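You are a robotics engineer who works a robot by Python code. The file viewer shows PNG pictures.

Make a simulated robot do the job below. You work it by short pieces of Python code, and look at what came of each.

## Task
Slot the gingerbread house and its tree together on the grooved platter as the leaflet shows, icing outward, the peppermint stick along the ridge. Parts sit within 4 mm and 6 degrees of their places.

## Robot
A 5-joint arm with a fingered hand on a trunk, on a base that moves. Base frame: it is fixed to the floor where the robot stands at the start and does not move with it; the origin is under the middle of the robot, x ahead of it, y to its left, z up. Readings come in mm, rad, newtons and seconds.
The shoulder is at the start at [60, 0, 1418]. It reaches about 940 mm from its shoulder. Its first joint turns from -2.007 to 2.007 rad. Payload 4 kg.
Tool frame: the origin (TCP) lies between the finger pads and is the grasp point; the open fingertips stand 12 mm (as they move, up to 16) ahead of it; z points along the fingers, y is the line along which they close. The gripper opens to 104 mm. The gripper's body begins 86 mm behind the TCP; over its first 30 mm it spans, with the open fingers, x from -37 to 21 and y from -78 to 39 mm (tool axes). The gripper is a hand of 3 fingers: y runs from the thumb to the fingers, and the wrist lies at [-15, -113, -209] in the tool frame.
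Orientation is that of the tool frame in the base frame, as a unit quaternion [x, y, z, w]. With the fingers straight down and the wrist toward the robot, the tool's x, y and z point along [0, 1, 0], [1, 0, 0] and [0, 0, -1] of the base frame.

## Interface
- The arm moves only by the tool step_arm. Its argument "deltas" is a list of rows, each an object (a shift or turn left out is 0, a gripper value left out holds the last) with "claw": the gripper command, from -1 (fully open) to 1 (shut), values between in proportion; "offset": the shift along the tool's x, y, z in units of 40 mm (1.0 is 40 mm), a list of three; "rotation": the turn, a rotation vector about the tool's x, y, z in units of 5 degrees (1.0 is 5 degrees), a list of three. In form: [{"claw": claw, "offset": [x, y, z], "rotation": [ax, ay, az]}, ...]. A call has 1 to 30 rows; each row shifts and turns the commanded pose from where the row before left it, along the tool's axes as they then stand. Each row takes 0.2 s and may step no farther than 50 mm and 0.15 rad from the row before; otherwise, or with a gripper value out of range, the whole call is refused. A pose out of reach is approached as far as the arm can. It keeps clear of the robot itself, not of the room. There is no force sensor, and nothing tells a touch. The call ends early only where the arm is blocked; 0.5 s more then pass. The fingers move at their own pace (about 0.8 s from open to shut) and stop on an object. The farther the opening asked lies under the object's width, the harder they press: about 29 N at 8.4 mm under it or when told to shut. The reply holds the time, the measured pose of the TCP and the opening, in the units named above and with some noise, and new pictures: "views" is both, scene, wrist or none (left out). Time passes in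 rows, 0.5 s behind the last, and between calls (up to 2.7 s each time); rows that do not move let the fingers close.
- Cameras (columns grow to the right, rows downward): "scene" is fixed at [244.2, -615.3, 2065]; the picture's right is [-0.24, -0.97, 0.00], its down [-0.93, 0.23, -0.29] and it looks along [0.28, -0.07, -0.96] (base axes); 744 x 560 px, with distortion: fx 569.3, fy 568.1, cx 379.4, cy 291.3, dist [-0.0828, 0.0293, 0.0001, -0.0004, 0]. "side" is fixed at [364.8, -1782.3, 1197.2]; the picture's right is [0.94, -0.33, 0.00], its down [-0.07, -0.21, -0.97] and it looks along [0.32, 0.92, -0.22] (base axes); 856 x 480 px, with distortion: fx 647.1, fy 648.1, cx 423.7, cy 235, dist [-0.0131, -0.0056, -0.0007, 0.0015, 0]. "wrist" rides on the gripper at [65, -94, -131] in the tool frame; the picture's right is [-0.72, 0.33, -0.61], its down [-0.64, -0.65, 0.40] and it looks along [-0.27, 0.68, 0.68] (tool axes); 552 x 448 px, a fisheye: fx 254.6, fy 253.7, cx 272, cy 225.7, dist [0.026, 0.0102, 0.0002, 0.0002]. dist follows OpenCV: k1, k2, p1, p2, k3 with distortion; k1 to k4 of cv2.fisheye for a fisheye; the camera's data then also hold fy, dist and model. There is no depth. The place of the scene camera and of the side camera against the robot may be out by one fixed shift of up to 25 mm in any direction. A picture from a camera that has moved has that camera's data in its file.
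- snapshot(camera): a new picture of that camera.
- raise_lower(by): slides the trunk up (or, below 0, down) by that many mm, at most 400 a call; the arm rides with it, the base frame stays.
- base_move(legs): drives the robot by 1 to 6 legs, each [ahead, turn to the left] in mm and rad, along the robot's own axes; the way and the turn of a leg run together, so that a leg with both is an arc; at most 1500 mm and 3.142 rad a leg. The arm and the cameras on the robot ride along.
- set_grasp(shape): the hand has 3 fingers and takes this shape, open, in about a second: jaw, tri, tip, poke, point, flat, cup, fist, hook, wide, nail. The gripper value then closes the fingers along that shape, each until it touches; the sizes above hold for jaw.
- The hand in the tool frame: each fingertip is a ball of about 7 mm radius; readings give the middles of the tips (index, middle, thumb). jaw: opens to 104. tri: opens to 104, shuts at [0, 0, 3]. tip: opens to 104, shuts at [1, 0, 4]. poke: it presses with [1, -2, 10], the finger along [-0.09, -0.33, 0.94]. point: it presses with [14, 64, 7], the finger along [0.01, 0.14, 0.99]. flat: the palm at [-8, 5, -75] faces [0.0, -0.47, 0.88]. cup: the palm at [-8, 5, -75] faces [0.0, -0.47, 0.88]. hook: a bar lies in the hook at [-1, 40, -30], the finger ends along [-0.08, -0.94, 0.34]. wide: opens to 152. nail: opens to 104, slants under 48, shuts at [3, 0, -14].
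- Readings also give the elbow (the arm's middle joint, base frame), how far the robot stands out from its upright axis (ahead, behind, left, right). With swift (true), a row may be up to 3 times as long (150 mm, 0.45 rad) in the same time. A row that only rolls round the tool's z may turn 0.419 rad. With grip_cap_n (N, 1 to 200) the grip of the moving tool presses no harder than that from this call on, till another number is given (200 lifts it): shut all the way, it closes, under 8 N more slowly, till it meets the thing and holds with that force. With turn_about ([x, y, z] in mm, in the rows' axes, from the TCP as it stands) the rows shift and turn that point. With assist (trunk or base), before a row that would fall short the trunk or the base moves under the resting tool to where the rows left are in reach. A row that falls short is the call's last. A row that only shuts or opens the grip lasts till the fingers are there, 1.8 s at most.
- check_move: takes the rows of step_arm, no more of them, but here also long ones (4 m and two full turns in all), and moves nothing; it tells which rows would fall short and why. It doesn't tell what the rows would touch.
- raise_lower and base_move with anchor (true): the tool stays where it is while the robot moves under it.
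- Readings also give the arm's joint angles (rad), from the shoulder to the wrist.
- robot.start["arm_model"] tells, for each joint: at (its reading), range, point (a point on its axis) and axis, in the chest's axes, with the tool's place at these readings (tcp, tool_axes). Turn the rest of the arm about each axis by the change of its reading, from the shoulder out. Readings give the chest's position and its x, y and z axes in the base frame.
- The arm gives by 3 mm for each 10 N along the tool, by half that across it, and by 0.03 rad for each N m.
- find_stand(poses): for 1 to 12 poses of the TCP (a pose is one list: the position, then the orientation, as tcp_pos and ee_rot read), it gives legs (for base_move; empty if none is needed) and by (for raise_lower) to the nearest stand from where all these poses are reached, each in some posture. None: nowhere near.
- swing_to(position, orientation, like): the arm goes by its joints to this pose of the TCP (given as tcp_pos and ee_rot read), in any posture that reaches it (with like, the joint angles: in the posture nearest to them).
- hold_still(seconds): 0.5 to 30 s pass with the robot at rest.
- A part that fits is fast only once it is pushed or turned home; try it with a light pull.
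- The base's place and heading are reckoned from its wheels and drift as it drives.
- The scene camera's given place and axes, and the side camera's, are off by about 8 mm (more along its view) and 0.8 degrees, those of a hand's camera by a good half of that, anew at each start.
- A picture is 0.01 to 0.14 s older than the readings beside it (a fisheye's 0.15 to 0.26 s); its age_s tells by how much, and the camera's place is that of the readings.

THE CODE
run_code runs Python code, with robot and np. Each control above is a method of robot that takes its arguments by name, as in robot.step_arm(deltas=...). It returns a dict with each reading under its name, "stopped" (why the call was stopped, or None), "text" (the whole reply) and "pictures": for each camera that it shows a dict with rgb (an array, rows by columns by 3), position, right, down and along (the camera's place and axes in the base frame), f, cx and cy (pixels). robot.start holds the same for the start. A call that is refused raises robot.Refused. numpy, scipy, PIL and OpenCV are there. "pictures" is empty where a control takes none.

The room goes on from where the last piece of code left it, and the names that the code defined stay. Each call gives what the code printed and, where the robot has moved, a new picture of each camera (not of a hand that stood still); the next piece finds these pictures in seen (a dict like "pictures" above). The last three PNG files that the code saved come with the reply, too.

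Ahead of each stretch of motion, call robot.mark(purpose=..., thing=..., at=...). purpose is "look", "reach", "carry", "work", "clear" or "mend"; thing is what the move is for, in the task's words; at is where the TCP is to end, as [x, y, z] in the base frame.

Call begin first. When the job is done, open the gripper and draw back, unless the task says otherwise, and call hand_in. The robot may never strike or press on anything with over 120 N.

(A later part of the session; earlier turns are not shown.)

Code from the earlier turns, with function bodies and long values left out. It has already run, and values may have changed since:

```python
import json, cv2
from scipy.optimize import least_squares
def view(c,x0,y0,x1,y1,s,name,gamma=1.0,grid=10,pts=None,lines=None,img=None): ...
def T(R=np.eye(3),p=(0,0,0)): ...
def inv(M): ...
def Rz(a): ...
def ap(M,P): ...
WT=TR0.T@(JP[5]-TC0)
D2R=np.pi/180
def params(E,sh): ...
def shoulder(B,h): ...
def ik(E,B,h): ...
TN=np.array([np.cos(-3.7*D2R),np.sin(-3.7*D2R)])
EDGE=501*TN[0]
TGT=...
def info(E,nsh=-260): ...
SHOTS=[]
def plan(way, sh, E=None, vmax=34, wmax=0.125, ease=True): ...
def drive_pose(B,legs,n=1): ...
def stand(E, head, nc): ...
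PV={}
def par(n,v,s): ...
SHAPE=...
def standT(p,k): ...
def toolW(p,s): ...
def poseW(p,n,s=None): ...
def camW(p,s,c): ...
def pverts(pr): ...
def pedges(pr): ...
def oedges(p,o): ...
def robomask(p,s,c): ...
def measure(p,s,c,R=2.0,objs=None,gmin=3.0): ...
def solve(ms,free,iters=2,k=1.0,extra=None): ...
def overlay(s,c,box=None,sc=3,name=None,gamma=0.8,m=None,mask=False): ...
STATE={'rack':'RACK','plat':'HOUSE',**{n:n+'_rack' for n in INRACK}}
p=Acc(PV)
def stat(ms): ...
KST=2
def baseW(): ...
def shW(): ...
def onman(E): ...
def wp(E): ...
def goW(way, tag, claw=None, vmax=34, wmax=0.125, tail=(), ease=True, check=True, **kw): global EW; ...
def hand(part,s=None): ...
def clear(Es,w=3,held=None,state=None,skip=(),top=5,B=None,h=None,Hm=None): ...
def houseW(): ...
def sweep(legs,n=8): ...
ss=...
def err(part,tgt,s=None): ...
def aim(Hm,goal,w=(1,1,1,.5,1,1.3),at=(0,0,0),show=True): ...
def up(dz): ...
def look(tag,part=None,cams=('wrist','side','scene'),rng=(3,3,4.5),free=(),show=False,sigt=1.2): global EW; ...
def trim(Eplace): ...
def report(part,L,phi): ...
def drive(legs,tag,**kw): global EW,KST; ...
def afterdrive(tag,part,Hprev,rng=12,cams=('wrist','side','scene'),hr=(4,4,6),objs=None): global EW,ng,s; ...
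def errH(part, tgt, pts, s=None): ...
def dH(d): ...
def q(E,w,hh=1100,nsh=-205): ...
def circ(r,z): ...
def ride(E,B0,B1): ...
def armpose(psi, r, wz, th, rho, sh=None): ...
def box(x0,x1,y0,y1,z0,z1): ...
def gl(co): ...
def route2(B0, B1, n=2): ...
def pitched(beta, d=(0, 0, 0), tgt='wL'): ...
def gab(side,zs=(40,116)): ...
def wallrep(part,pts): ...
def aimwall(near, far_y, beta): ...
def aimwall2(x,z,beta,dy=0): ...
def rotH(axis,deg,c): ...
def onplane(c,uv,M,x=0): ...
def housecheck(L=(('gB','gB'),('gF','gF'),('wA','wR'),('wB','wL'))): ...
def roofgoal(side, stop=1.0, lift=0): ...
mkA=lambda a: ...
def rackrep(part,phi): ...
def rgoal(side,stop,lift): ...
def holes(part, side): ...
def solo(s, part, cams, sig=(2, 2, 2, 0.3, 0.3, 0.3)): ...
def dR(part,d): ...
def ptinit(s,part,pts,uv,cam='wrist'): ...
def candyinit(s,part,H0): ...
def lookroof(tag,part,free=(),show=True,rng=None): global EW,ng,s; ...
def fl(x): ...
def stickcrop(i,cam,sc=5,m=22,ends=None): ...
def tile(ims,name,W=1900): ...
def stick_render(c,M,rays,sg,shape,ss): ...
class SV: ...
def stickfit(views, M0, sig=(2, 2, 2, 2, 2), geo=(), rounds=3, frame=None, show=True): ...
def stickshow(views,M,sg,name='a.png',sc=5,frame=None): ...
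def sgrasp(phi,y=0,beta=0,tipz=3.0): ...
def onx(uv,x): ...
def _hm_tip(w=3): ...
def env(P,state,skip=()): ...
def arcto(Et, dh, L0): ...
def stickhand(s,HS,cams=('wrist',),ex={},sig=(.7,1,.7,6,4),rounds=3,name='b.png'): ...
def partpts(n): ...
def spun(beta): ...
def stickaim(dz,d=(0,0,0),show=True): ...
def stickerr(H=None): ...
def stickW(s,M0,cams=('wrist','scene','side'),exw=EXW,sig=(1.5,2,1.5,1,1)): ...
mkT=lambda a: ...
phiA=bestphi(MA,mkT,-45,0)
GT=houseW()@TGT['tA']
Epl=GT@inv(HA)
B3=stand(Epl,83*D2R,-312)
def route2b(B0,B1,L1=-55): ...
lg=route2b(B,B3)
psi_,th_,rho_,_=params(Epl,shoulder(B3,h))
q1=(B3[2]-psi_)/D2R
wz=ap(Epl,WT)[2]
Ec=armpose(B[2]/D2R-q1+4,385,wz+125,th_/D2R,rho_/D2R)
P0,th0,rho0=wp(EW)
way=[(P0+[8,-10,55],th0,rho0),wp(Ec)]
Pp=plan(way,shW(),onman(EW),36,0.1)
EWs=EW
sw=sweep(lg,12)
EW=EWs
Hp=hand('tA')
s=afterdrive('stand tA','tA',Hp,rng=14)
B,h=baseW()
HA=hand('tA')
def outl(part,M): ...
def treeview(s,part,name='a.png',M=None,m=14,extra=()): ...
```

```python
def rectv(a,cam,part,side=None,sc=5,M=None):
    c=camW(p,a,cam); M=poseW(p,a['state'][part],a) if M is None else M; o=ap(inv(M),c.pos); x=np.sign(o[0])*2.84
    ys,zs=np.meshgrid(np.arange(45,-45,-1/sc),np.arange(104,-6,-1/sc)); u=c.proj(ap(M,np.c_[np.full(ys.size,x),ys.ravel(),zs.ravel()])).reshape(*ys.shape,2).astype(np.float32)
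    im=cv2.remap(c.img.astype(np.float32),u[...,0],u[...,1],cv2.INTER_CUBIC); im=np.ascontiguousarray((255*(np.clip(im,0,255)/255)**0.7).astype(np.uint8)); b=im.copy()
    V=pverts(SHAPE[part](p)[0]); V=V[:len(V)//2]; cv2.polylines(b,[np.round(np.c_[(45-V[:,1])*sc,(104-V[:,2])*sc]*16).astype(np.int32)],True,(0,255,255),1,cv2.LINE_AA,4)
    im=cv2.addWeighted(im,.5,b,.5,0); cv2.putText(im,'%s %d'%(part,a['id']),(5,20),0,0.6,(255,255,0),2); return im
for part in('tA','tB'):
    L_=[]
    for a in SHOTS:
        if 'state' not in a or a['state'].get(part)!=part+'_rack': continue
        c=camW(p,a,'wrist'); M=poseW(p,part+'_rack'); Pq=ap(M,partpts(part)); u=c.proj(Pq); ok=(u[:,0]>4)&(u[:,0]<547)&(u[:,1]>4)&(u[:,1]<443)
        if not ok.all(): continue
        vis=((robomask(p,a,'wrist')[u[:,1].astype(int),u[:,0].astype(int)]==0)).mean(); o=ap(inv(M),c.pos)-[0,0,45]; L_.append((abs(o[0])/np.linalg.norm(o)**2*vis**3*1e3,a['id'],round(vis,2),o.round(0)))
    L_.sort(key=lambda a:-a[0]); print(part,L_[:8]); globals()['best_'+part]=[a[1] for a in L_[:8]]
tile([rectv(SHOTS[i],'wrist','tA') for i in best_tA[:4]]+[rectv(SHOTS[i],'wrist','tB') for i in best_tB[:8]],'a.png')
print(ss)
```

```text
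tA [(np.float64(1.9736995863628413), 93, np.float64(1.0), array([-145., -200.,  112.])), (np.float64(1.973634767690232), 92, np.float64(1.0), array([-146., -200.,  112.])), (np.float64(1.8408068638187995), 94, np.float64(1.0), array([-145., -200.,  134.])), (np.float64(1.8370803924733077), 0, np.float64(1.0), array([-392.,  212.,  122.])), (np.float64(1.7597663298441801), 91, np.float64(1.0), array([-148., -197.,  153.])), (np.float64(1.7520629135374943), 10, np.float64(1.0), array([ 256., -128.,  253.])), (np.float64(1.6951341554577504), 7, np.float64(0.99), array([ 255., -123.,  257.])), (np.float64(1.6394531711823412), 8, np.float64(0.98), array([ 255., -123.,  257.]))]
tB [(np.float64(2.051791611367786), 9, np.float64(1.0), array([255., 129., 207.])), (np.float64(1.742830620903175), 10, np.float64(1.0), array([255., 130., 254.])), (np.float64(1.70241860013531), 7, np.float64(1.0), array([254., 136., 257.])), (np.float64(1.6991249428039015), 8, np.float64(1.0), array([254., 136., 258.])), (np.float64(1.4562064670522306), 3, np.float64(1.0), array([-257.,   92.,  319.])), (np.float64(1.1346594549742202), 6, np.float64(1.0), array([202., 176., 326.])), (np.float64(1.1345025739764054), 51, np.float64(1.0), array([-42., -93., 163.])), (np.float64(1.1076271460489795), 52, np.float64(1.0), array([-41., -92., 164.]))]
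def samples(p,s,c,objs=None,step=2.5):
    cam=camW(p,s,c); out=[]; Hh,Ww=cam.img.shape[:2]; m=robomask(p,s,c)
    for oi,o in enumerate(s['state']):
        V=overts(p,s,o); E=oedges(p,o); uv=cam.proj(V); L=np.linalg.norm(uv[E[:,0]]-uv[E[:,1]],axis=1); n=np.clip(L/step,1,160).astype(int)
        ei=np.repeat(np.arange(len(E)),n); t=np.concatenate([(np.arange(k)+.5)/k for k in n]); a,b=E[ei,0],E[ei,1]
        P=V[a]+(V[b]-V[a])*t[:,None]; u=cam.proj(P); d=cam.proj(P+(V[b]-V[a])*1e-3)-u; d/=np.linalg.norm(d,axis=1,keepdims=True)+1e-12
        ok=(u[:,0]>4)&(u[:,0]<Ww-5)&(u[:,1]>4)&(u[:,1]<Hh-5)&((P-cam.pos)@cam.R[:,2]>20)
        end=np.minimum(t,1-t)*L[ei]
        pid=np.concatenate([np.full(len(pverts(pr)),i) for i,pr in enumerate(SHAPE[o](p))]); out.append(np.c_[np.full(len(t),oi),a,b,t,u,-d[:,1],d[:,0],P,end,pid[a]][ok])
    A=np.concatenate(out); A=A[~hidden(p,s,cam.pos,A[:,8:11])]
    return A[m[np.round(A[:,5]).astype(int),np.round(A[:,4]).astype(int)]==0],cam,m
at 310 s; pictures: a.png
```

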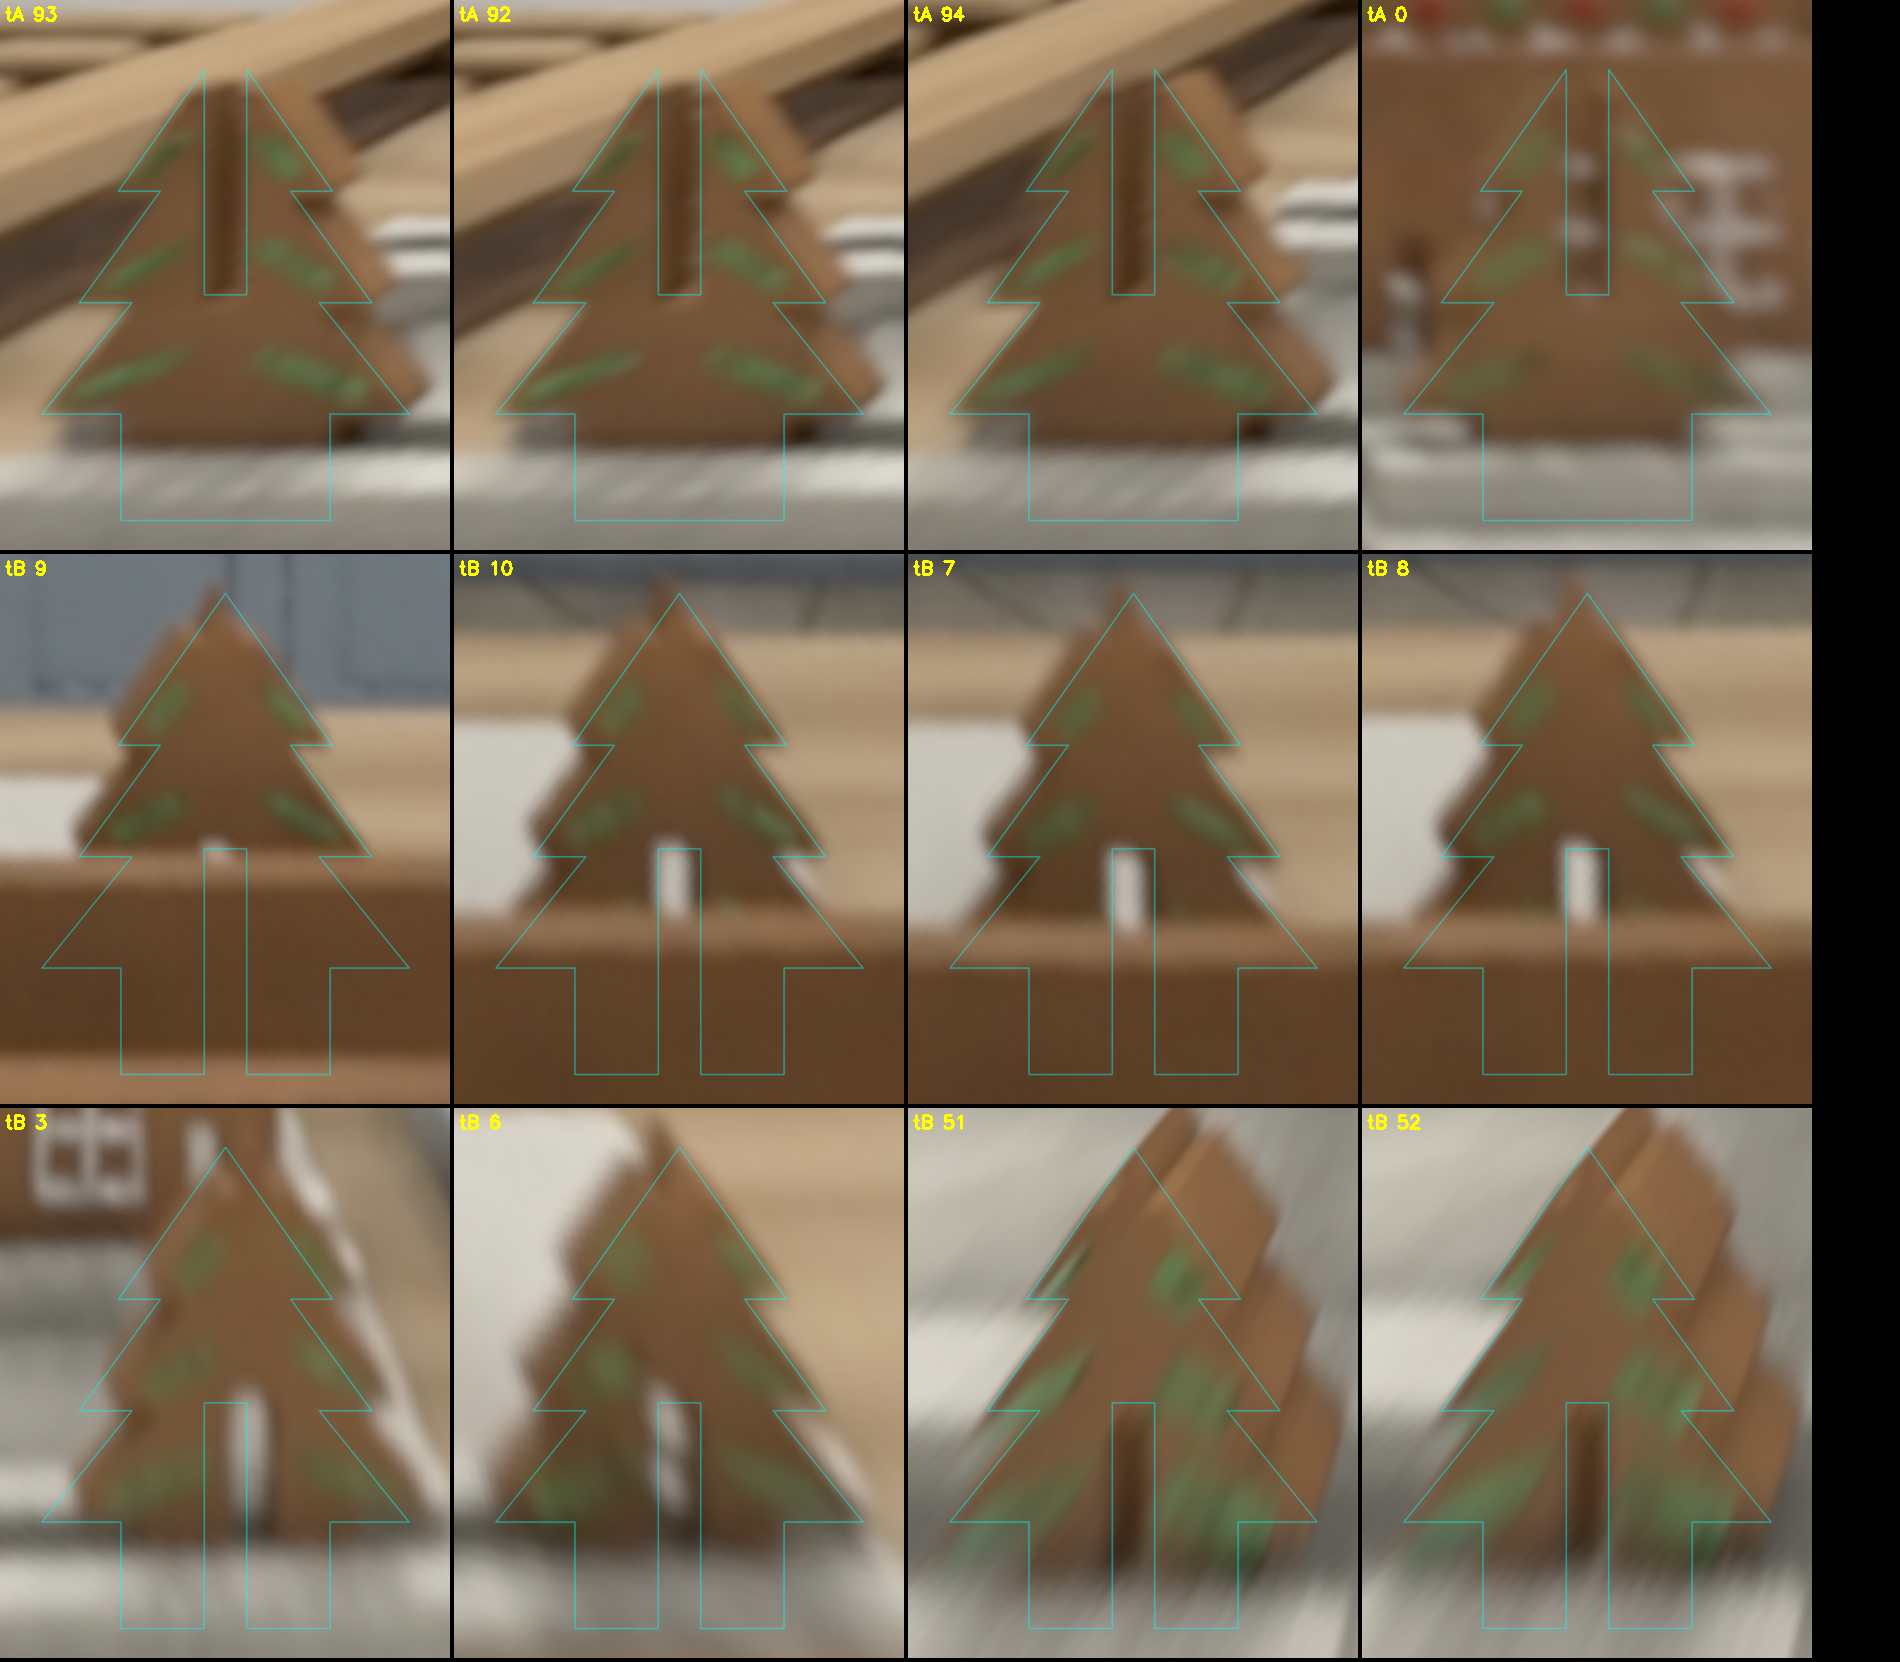

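```python
par('tree2',[20.9,21.3,35.8,18.7,43.3,28.5,13.0,65.3,21.0,86.5,6.0,4.25,45.1,96,3.8],[1,1,1.5,1.5,1,1.5,1.5,1,1.5,1.5,1.5,.4,1,2,1.5])
def half2(p):
    b,z1,w1,n1,z2,w2,n2,z3,w3,z4,w4,sw_,zs,zt,wt=p['tree2']; return [(b,0),(b,z1),(w1,z1),(n1,z2),(w2,z2),(n2,z3),(w3,z3),(w4,z4)],sw_,zs,z4,zt,wt
def mir(H): return H+[(-y,z) for y,z in H[::-1] if y!=0]
def shA(p):
    H,sw_,zs,z4,zt,wt=half2(p); t=float(p['t'][0])/2; return [([mir(H+[(sw_,z4),(sw_,zs)])],-t,t,None)]
def shB(p):
    H,sw_,zs,z4,zt,wt=half2(p); t=float(p['t'][0])/2; return [([mir([(sw_,zs),(sw_,0)]+H+[(wt,z4),(0,zt)])],-t,t,None)]
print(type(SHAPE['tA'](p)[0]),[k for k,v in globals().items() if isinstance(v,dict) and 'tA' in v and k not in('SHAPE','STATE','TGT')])
SHAPE_OLD=dict(SHAPE); SHAPE['tA']=shA; SHAPE['tB']=shB
print(len(oedges(p,'tA')),len(pedges(shA(p)[0])),len(oedges(p,'tB')),len(pedges(shB(p)[0])))
```

```text
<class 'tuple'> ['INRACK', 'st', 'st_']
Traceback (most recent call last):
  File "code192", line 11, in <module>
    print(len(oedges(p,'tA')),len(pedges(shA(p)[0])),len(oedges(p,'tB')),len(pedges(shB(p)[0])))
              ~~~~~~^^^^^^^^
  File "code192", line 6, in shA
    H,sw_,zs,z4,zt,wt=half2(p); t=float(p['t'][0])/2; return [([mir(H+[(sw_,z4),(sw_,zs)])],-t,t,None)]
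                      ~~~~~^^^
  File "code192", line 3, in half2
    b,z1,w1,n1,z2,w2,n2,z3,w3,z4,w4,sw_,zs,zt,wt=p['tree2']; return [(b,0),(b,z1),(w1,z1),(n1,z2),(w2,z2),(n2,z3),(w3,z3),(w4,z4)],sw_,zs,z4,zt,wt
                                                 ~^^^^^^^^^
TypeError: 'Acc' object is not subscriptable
at 310 s; pictures: none, as the robot has not moved
```

```python
print([a for a in dir(p) if not a.startswith('__')], callable(p))
def half2(p):
    b,z1,w1,n1,z2,w2,n2,z3,w3,z4,w4,sw_,zs,zt,wt=p('tree2'); return [(b,0),(b,z1),(w1,z1),(n1,z2),(w2,z2),(n2,z3),(w3,z3),(w4,z4)],sw_,zs,z4,zt,wt
def shA(p):
    H,sw_,zs,z4,zt,wt=half2(p); t=float(p('t')[0])/2; return [([mir(H+[(sw_,z4),(sw_,zs)])],-t,t,None)]
def shB(p):
    H,sw_,zs,z4,zt,wt=half2(p); t=float(p('t')[0])/2; return [([mir([(sw_,zs),(sw_,0)]+H+[(wt,z4),(0,zt)])],-t,t,None)]
SHAPE['tA']=shA; SHAPE['tB']=shB
print(len(oedges(p,'tA')),len(pedges(shA(p)[0])),len(oedges(p,'tB')),len(pedges(shB(p)[0])))
```

```text
['d', 'used'] True
Traceback (most recent call last):
  File "code193", line 9, in <module>
    print(len(oedges(p,'tA')),len(pedges(shA(p)[0])),len(oedges(p,'tB')),len(pedges(shB(p)[0])))
              ~~~~~~^^^^^^^^
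  File "code193", line 5, in shA
    H,sw_,zs,z4,zt,wt=half2(p); t=float(p('t')[0])/2; return [([mir(H+[(sw_,z4),(sw_,zs)])],-t,t,None)]
                                        ~~~~~~^^^
IndexError: invalid index to scalar variable.
at 310 s; pictures: none, as the robot has not moved
```

```python
def shA(p):
    H,sw_,zs,z4,zt,wt=half2(p); t=float(p('t'))/2; return [([mir(H+[(sw_,z4),(sw_,zs)])],-t,t,None)]
def shB(p):
    H,sw_,zs,z4,zt,wt=half2(p); t=float(p('t'))/2; return [([mir([(sw_,zs),(sw_,0)]+H+[(wt,z4),(0,zt)])],-t,t,None)]
SHAPE['tA']=shA; SHAPE['tB']=shB
print(len(oedges(p,'tA')),len(pedges(shA(p)[0])),len(oedges(p,'tB')),len(pedges(shB(p)[0])))
ids=[9,10,8,50,51,52,91,92,94,101,102,104,105]; fr=['tree2','tA_rack','tB_rack','tA_h104_g','tA_h105_g']
for R in(2,1.5,1.5):
    ms=[measure(p,SHOTS[i],'wrist',R,['tA','tB']) for i in ids]+[measure(p,SHOTS[i],c_,1.5,['tA','tB']) for i in(90,95,104,105) for c_ in('side','scene')]; ms=[m for m in ms if m is not None and len(m['t'])]
    sd=solve(ms,fr,1,extra=[])
print(stat(ms))
for n in fr: print(n,PV[n].round(2),sd[n].round(2))
report('tA',37,phiA); HA=hand('tA'); print('trim',trim(GT@inv(HA))[0]); E1=aim(HA,GT,w=(1,1,1,.7,1,1)); treeview(s,'tA')
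```

```text
60 60 69 69
grip gB/wr n83 0.25 | lift gB/wr n123 0.23 | pre gB/wr n113 0.20 | pre wB/wr n90 0.68 | down wB/wr n147 0.35 | grip wB/wr n146 0.36 | pre stick/wr n92 0.81 | down stick/wr n200 0.28 | lift stick/wr n150 0.27 | over tA/wr n124 0.36 | down tA/wr n97 0.21 | lift tA/wr n108 0.19 | stand tA/wr n128 0.21 | stand stick/si n50 0.20 | stand stick/sc n49 0.17 | raise stick/si n50 0.19 | raise stick/sc n51 0.16 | lift tA/si n37 0.18 | lift tA/sc n29 0.16 | stand tA/si n43 0.15 | stand tA/sc n3 0.83
tree2 [21.5  21.74 36.35 18.75 43.76 29.37 12.94 65.67 21.46 86.11  7.73  4.21 44.96 95.52  3.68] [0.15 0.16 0.12 0.31 0.17 0.13 0.23 0.14 0.1  0.11 0.11 0.09 0.32 0.16 0.14]
tA_rack [ 0.82 -2.09  0.    0.    0.11 -0.04] [0.13 0.06 0.   0.   0.13 0.11]
tB_rack [ 1.22 -0.23  0.    0.   -0.13 -0.27] [0.1  0.04 0.   0.   0.08 0.1 ]
tA_h104_g [-0.38  0.28  0.11  1.12 -2.06 -0.48] [0.21 0.29 0.55 0.35 0.55 0.61]
tA_h105_g [ 0.03 -0.04 -0.37  1.94 -1.78  3.02] [0.25 0.3  0.33 0.43 0.54 0.53]
  tips from end [31.4 27.8 36.9] z [31.8 38.2 34.9] across [ 6.4  8.3 -7.1] | in hand [ 4.55 -3.76  0.9 ]
trim -74.04966798370499
  best reachable error [ 0.05  0.11 -0.   -3.36  0.72 -1.58]
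at 310 s; pictures: a.png
```

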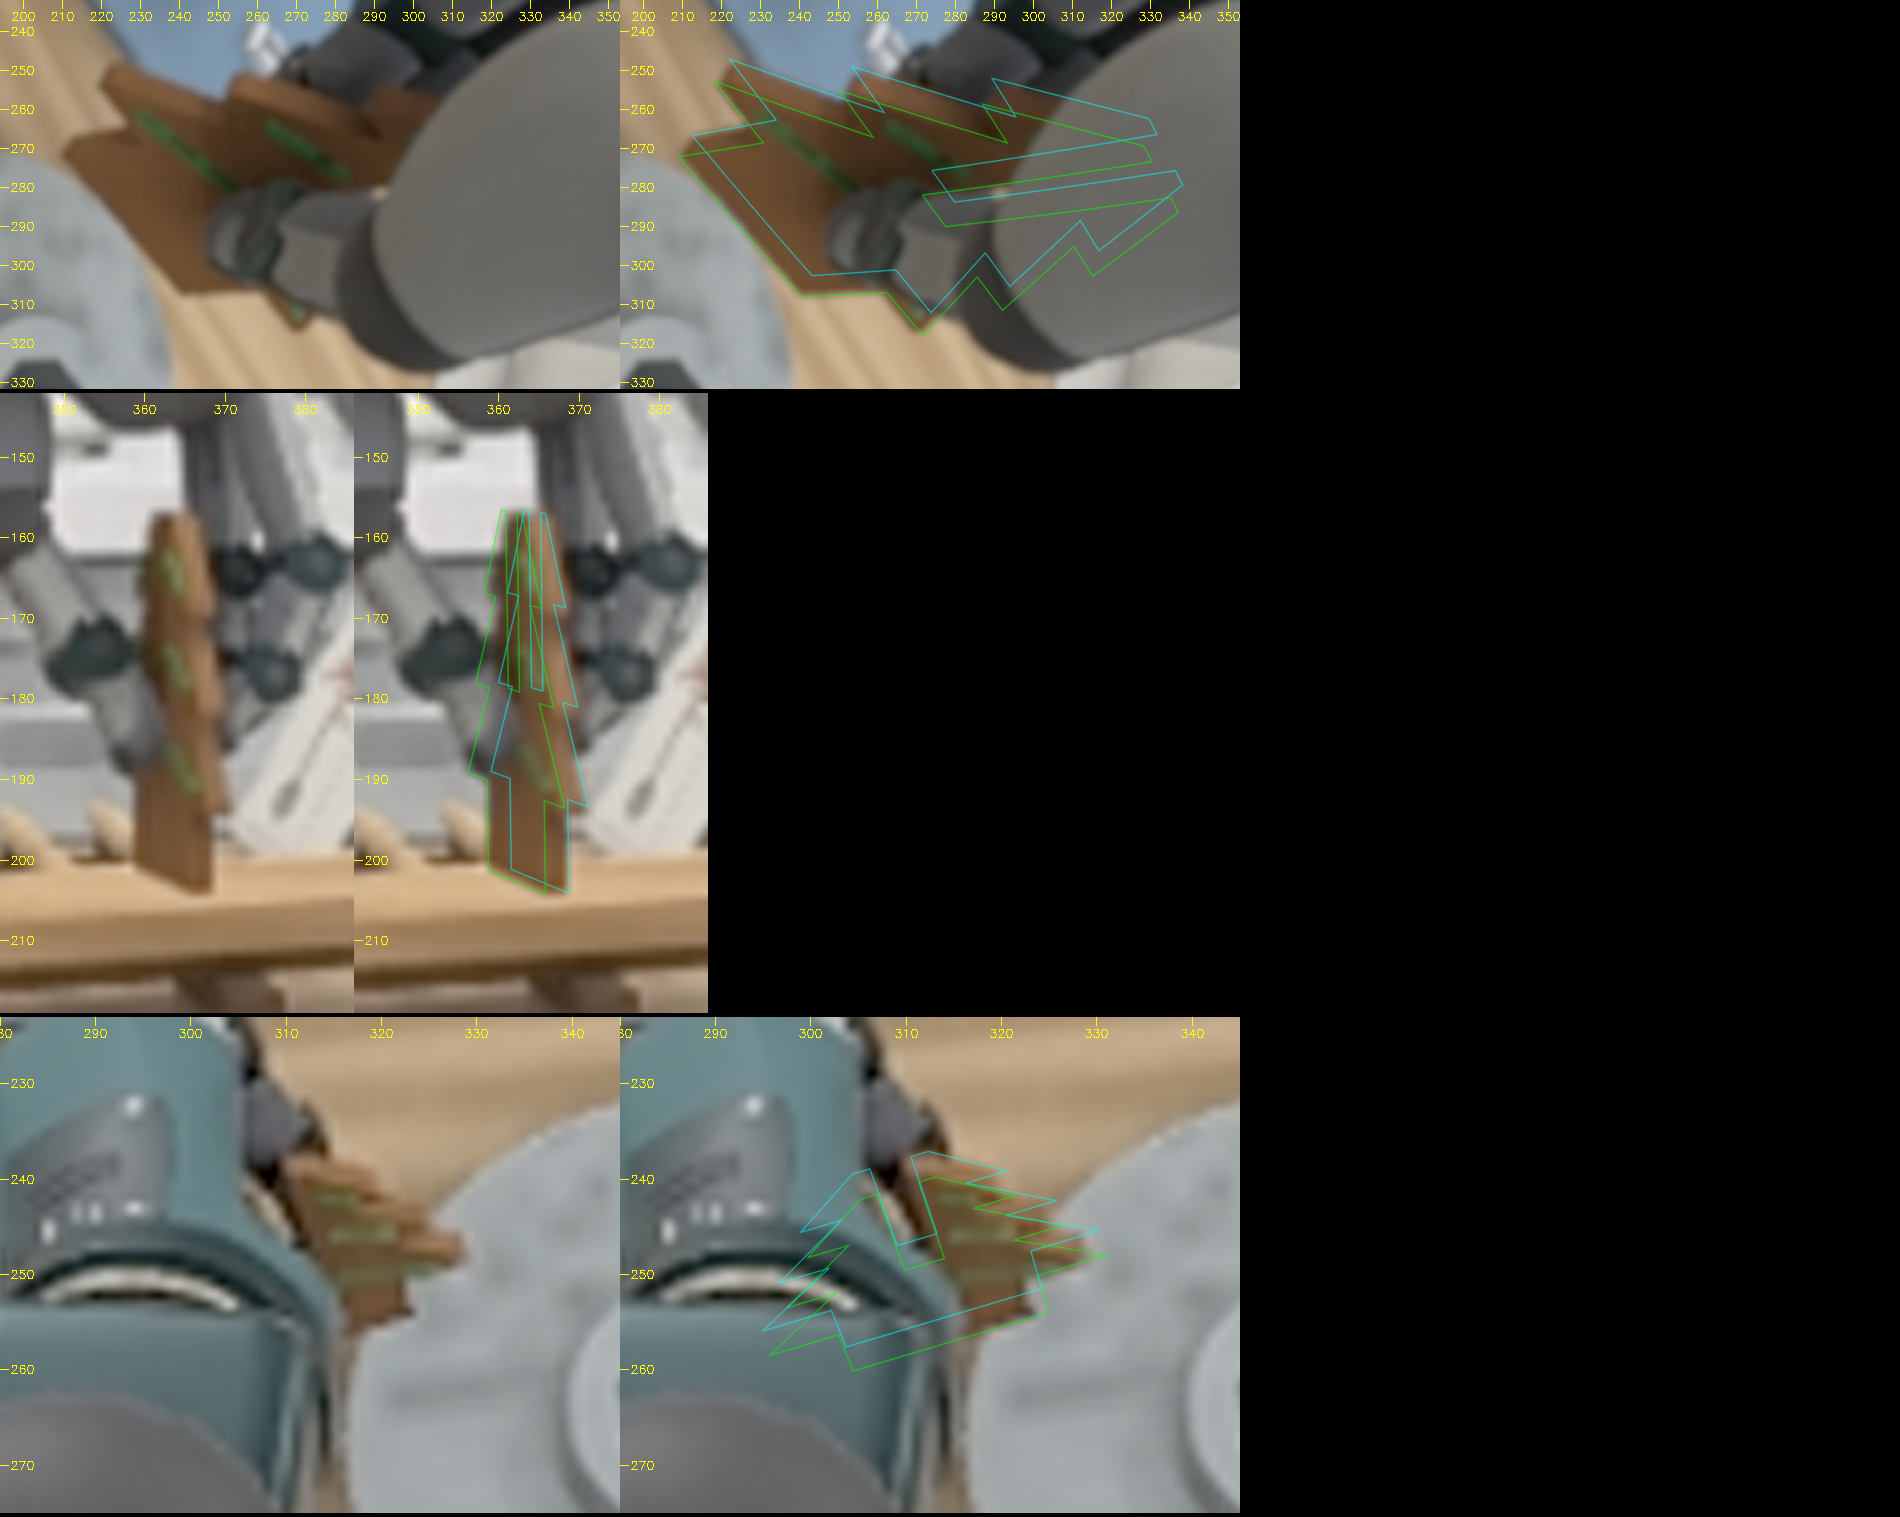

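```python
Hp=hand('tA'); r=drive([[-60,0]],'trim tA'); s=afterdrive('trim tA','tA',Hp,rng=6)
B,h=baseW(); report('tA',37,phiA); HA=hand('tA'); print('trim',trim(GT@inv(HA))[0]); E1=aim(HA,up(24)@GT,w=(1,1,1,.7,1,1)); print(ik(E1,B,h))
P0,th0,rho0=wp(EW); P1,th1,rho1=wp(E1)
way=[(np.r_[0.22*P0[:2]+0.78*P1[:2]+[0,-8],P1[2]+48],th1,rho1),wp(E1)]; Pp=plan(way,shW(),onman(EW),32,0.1); c_=clear(Pp,w=4,held='tA',B=B,h=h,top=8); assert c_>12
robot.mark(purpose='carry',thing='tree half with the top slot',at=[float(a) for a in ap(inv(standT(p,KST)),(GT@inv(HA))[:3,3])])
r=goW(way,'hover tA',vmax=32,wmax=0.1,tail=[None,None]); s=look('hover tA','tA',free=['stand%d'%KST],show=True)
FT=[[0,21.5,0],[0,-21.5,0],[0,0,86]]; print(errH('tA','tA',FT).round(1),err('tA','tA').round(2))
def groove():
    out=[]
    for pr in SHAPE['plat'](p)[9:]:
        V=ap(houseW(),pverts(pr)); out.append((V[[2,3,7,6,2]],(255,0,255)))
    return out
treeview(s,'tA',m=30,extra=groove())
```

```text
trim tA t 311.1 stop None tcp [639.7, -631.6, 1034.4] w 1.1 q [ 1.73   0.169  2.124  0.079 -0.496] base [130.5, -562.3, 1.489] chest [128.5, -564.5, 1108.4]
relocate [0.69 0.   0.   0.  ] 1462
trim tA/wr n1502 0.14
   d_106 [ 0.06 -0.01 -0.03  0.01  0.04  0.02] +- [0.58 0.59 0.46 0.07 0.05 0.11]
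   stand18 [18.1   1.51  0.01 -0.   -0.   -2.26] +- [0.87 1.31 0.41 0.04 0.03 0.11]
trim tA/wr n1502 0.14 | trim tA/si n937 0.17 | trim tA/sc n1109 0.15
   d_106 [ 0.05 -0.   -0.06  0.02  0.04  0.02] +- [0.58 0.59 0.46 0.07 0.05 0.11]
   stand18 [18.12  1.54  0.03 -0.   -0.   -2.26] +- [0.87 1.31 0.41 0.04 0.03 0.11]
   tA_h106_g [-0.27  0.06 -0.01  0.02  0.47 -0.13] +- [0.2  0.3  0.36 0.41 0.47 0.49]
  tips from end [31.2 28.  36.8] z [31.7 38.2 34.8] across [ 6.3  8.2 -7.1] | in hand [ 4.57 -3.29  0.76]
trim -7.8365246539040605
  best reachable error [ 0.    0.01 -0.   -0.36  0.06 -0.17]
(array([ 1.727,  0.954,  1.153,  0.259, -0.47 ]), np.float64(622.752804142051), np.float64(-1.620226370543237e-16))
  clear: tA-plat 15.1@9, tA-table 30.8@9, tA-rA 34.6@6, index-plat 40.8@9, tA-gF 41.4@7, thumb-plat 42.4@9, index-rA 45.2@9, middle-plat 46.2@9
rows 10 joint margins [0.21 0.52 0.49 1.75 2.51] max wrist dist 623 off 0.00 deg
hover tA t 313.6 stop None tcp [872.0, -684.2, 930.7] w 0.8 q [ 1.726  0.951  1.157  0.255 -0.469] base [130.5, -562.3, 1.489] chest [128.5, -564.8, 1108.4]
  reading - plan (tool axes) mm [ 1.2  0.6 -0.4] deg [-0.11 -0.09  0.05] tips [[7.8, 6.1, 4.5], [-11.0, 6.9, 4.0], [-0.5, -7.7, 1.7]]
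hover tA/wr n889 0.29 | hover tA/si n816 0.17 | hover tA/sc n889 0.14
   d_107 [-0.01 -0.01 -0.32  0.14  0.13  0.01] +- [0.58 0.59 0.47 0.05 0.04 0.1 ]
   tA_h107_g [-0.1   0.69  0.5   1.38  1.87 -3.6 ] +- [0.33 0.35 0.46 0.55 0.88 0.72]
   stand18 [17.11  2.59  0.21  0.   -0.   -2.33] +- [0.83 1.58 0.42 0.04 0.03 0.11]
  tool against plan [ 1.88  1.3  -0.5   0.1   0.09  0.01] d [-0.01 -0.01 -0.32  0.14  0.13  0.01]
[[-1.9  2.9 24.3]
 [ 0.2  3.  23.3]
 [ 3.2  1.1 23.7]] [-0.87  2.98 23.79  1.3   2.66  2.83]
at 314 s; pictures: scene, wrist, side, a.png
```

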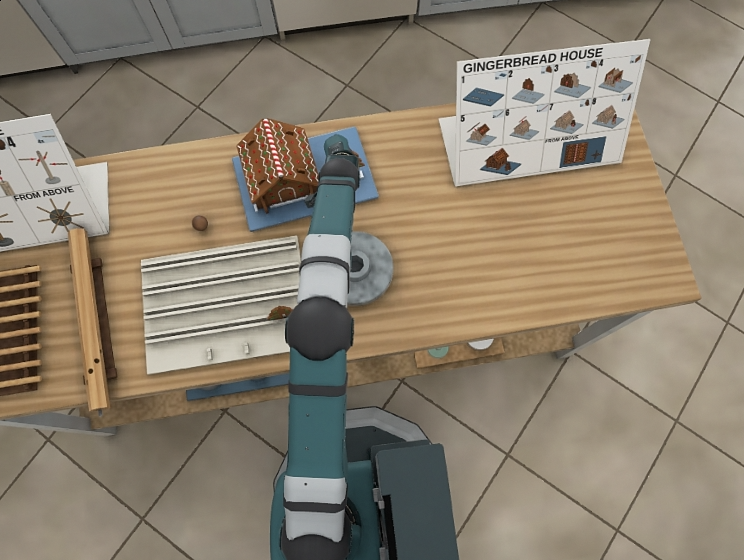

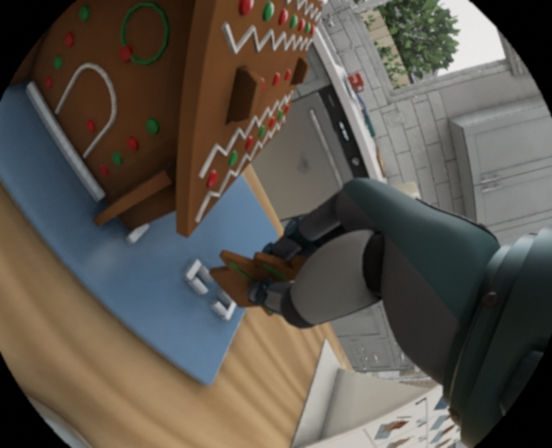

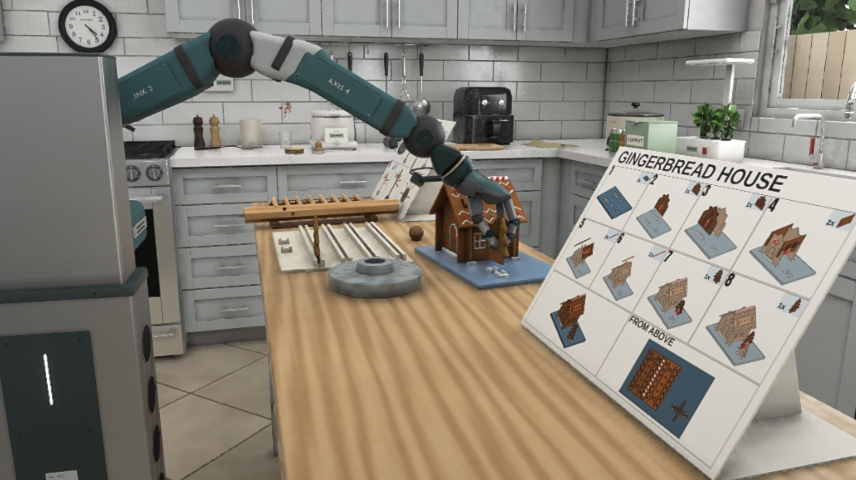

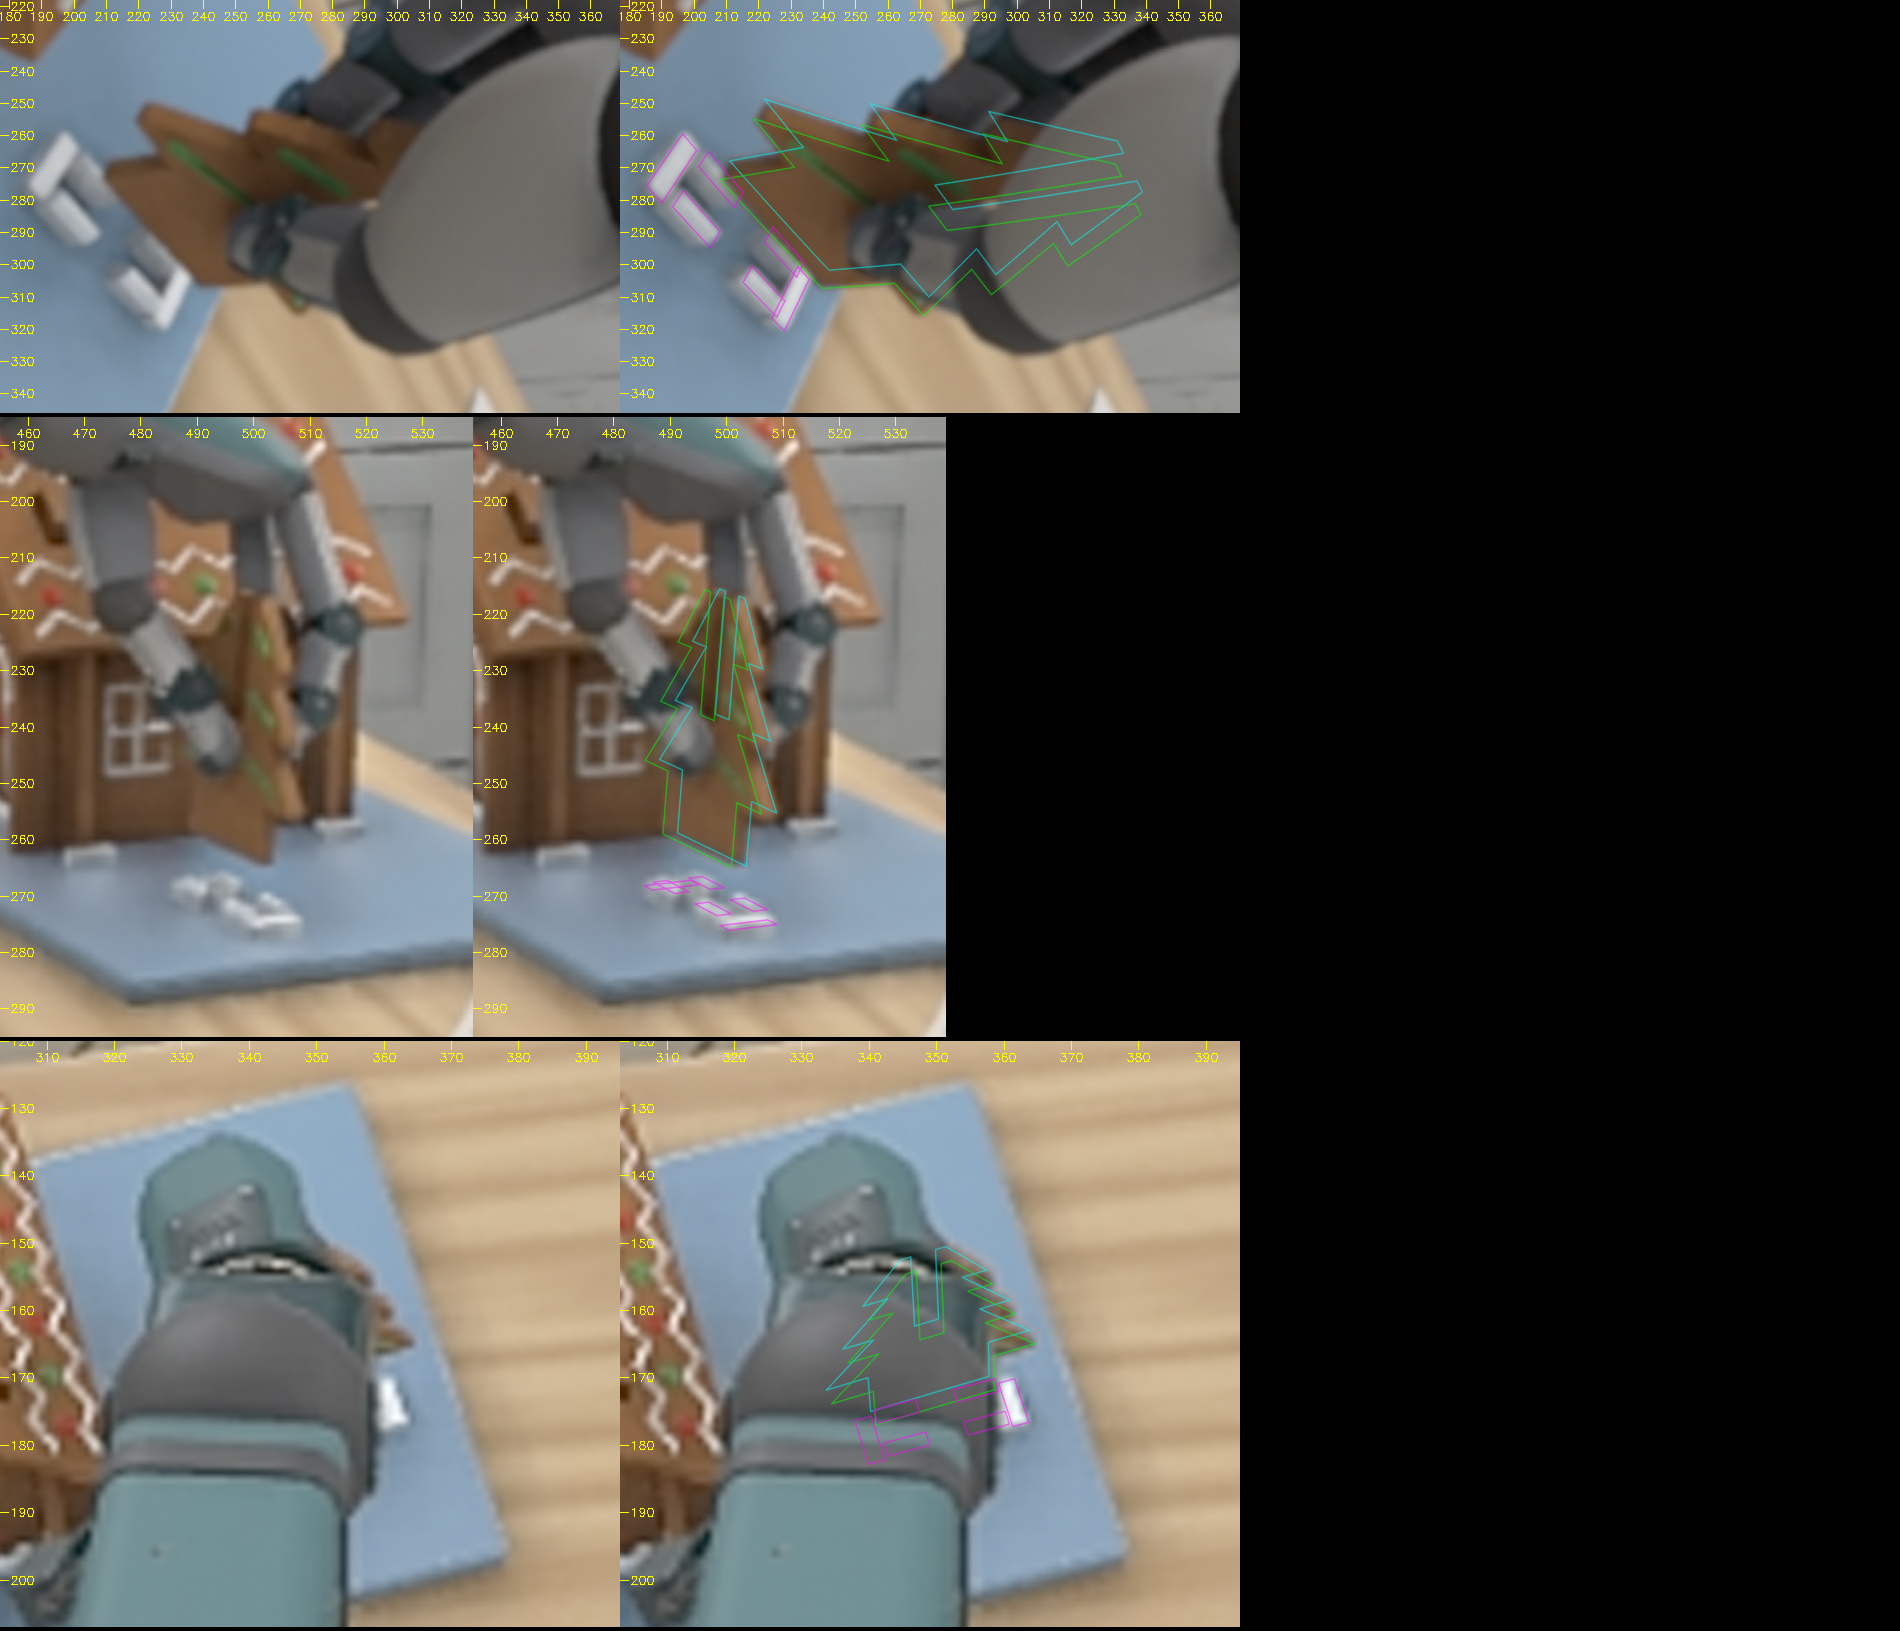

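```python
old=PV['tstops'].copy(); ng='tA_h107_g'
for R in(2,1.5,1.5):
    ms=[measure(p,s,c_,R) for c_ in('wrist','side','scene')]+[measure(p,SHOTS[i],c_,1.5,['plat']) for i,c_ in((90,'wrist'),(95,'wrist'),(95,'scene'),(95,'side'),(101,'scene'))]; ms=[m for m in ms if m is not None and len(m['t'])]
    sd=solve(ms,['tstops','d_107','stand18',ng,'d_90','d_95'],1,extra=[])
print(old,PV['tstops'].round(2),sd['tstops'].round(2),PV[ng].round(2),sd[ng].round(2)); EW=toolW(p,s)
ts=PV['tstops']; TGT['tA']=T(p=[ts[0],ts[1],0]); TGT['tL']=T(Rz(-np.pi/2),[ts[0],ts[1],0]); GT=houseW()@TGT['tA']
print(errH('tA','tA',FT).round(1),err('tA','tA').round(2)); HA=hand('tA'); print('trim',trim(GT@inv(HA))[0]); E1=aim(HA,up(12.5)@GT,w=(1,1,1,.7,1,1.2))
c=camW(p,s,'wrist'); tile([view(c,175,245,255,330,10,None,gamma=0.8),view(c,175,245,255,330,10,None,gamma=0.8,lines=groove()+outl('tA',poseW(p,STATE['tA'],s)))],'a.png')
```

```text
[ -34.993 -155.195    6.867   21.866   26.06 ] [ -34.93 -155.21    6.87   21.78   26.07] [0.09 0.1  0.21 0.25 0.09] [-0.31  0.92  0.71  1.66  1.93 -3.75] [0.31 0.3  0.44 0.48 0.8  0.64]
[[-2.   2.8 24.3]
 [ 0.2  2.8 23.2]
 [ 3.6  0.9 23.6]] [-0.89  2.79 23.74  1.34  2.98  2.9 ]
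trim 42.287491043045335
  best reachable error [-0.03 -0.08  0.    2.26 -0.37  0.78]
at 314 s; pictures: a.png
```

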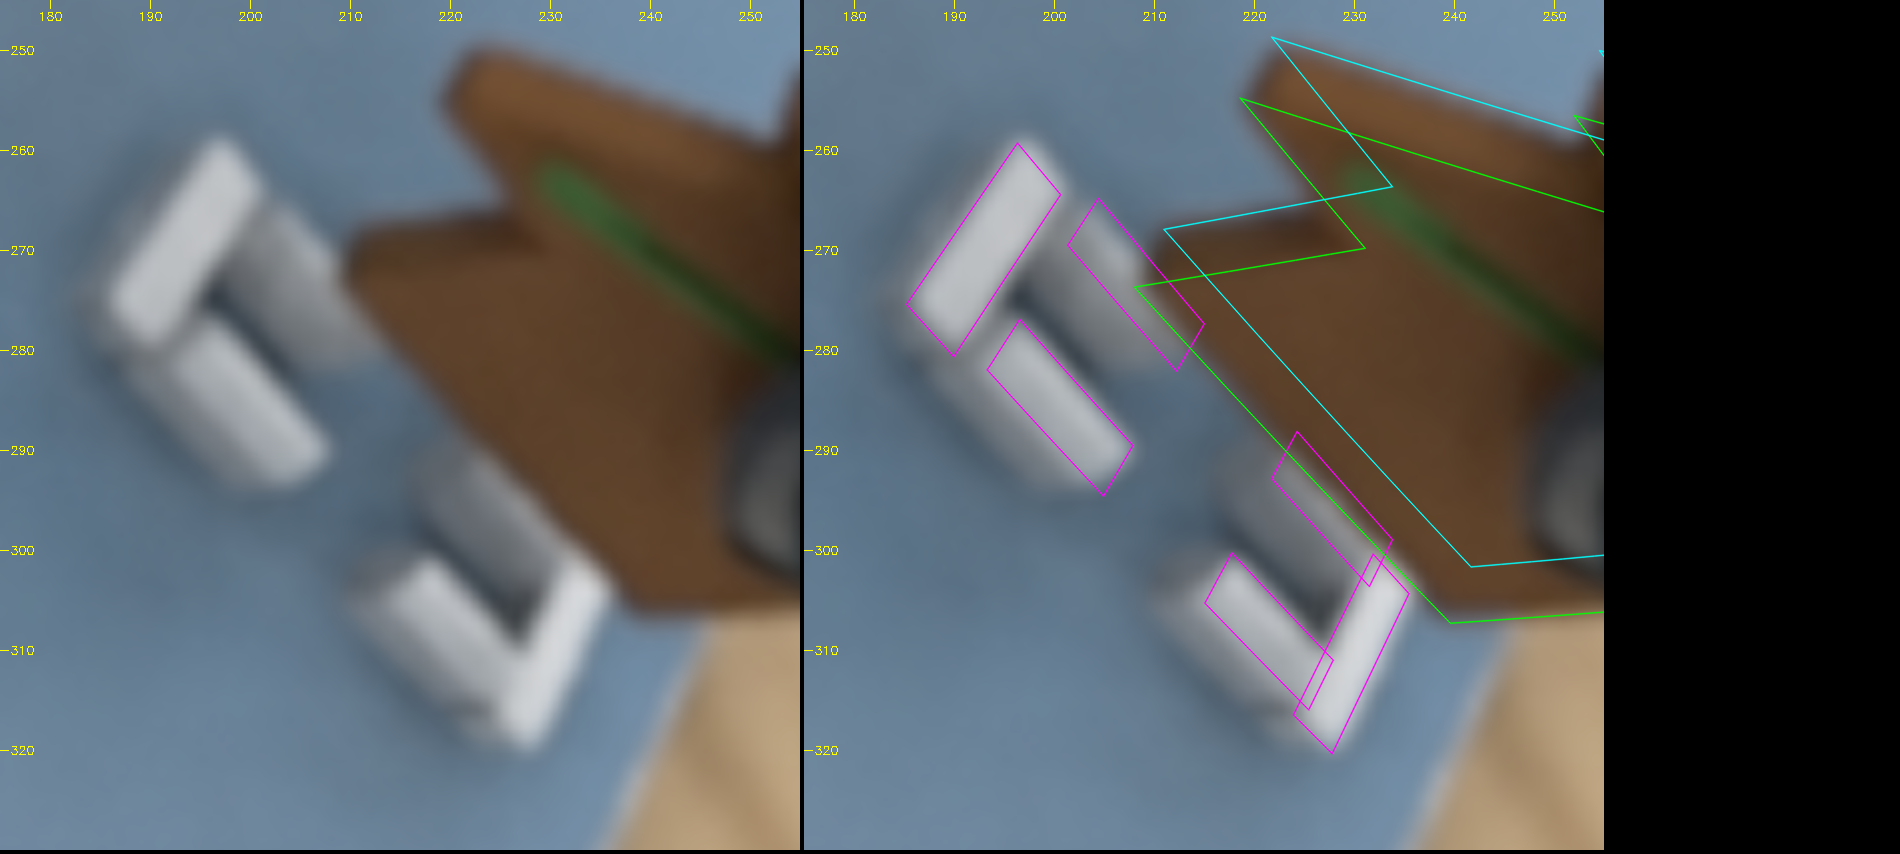

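```python
r=goW([E1],'align tA',vmax=6,wmax=0.04,tail=[None,None]); s=look('align tA','tA',free=['stand%d'%KST],show=True)
print(errH('tA','tA',FT).round(1),err('tA','tA').round(2))
c=camW(p,s,'wrist'); cs_=camW(p,s,'side'); ol=groove()+outl('tA',poseW(p,STATE['tA'],s))
tile([view(c,185,240,275,330,10,None,gamma=0.8),view(c,185,240,275,330,10,None,gamma=0.8,lines=ol),view(cs_,470,215,525,285,12,None,gamma=0.8),view(cs_,470,215,525,285,12,None,gamma=0.8,lines=ol)],'a.png')
```

```text
rows 3 joint margins [0.22 1.27 1.13 1.77 2.55] max wrist dist 621 off 0.00 deg
align tA t 314.7 stop None tcp [871.2, -688.3, 920.2] w 0.9 q [ 1.733  0.953  1.21   0.157 -0.428] base [130.5, -562.3, 1.489] chest [128.6, -564.8, 1108.4]
  reading - plan (tool axes) mm [-1.4 -0.5 -0.5] deg [ 0.09 -0.24 -0.3 ] tips [[7.1, 5.0, 4.1], [-10.0, 6.9, 3.8], [-0.5, -7.7, 1.7]]
align tA/wr n842 0.27 | align tA/si n765 0.16 | align tA/sc n920 0.15
   d_108 [-0.05  0.05 -0.62  0.22 -0.04  0.01] +- [0.58 0.59 0.47 0.05 0.05 0.1 ]
   tA_h108_g [ 0.96 -0.01  0.71 -0.61  0.59 -0.8 ] +- [0.44 0.36 0.63 0.86 1.9  1.08]
   stand18 [17.54  4.97  0.42 -0.02 -0.01 -2.43] +- [0.83 1.58 0.42 0.04 0.03 0.11]
  tool against plan [-1.3   0.18 -0.91  0.35 -0.26 -0.29] d [-0.05  0.05 -0.62  0.22 -0.04  0.01]
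[[-0.5  1.2 14.1]
 [ 0.8  1.3 12.3]
 [-0.2 -2.4 13.1]] [ 0.15  1.25 13.2   2.44 -0.28  1.83]
at 315 s; pictures: scene, wrist, side, a.png
```

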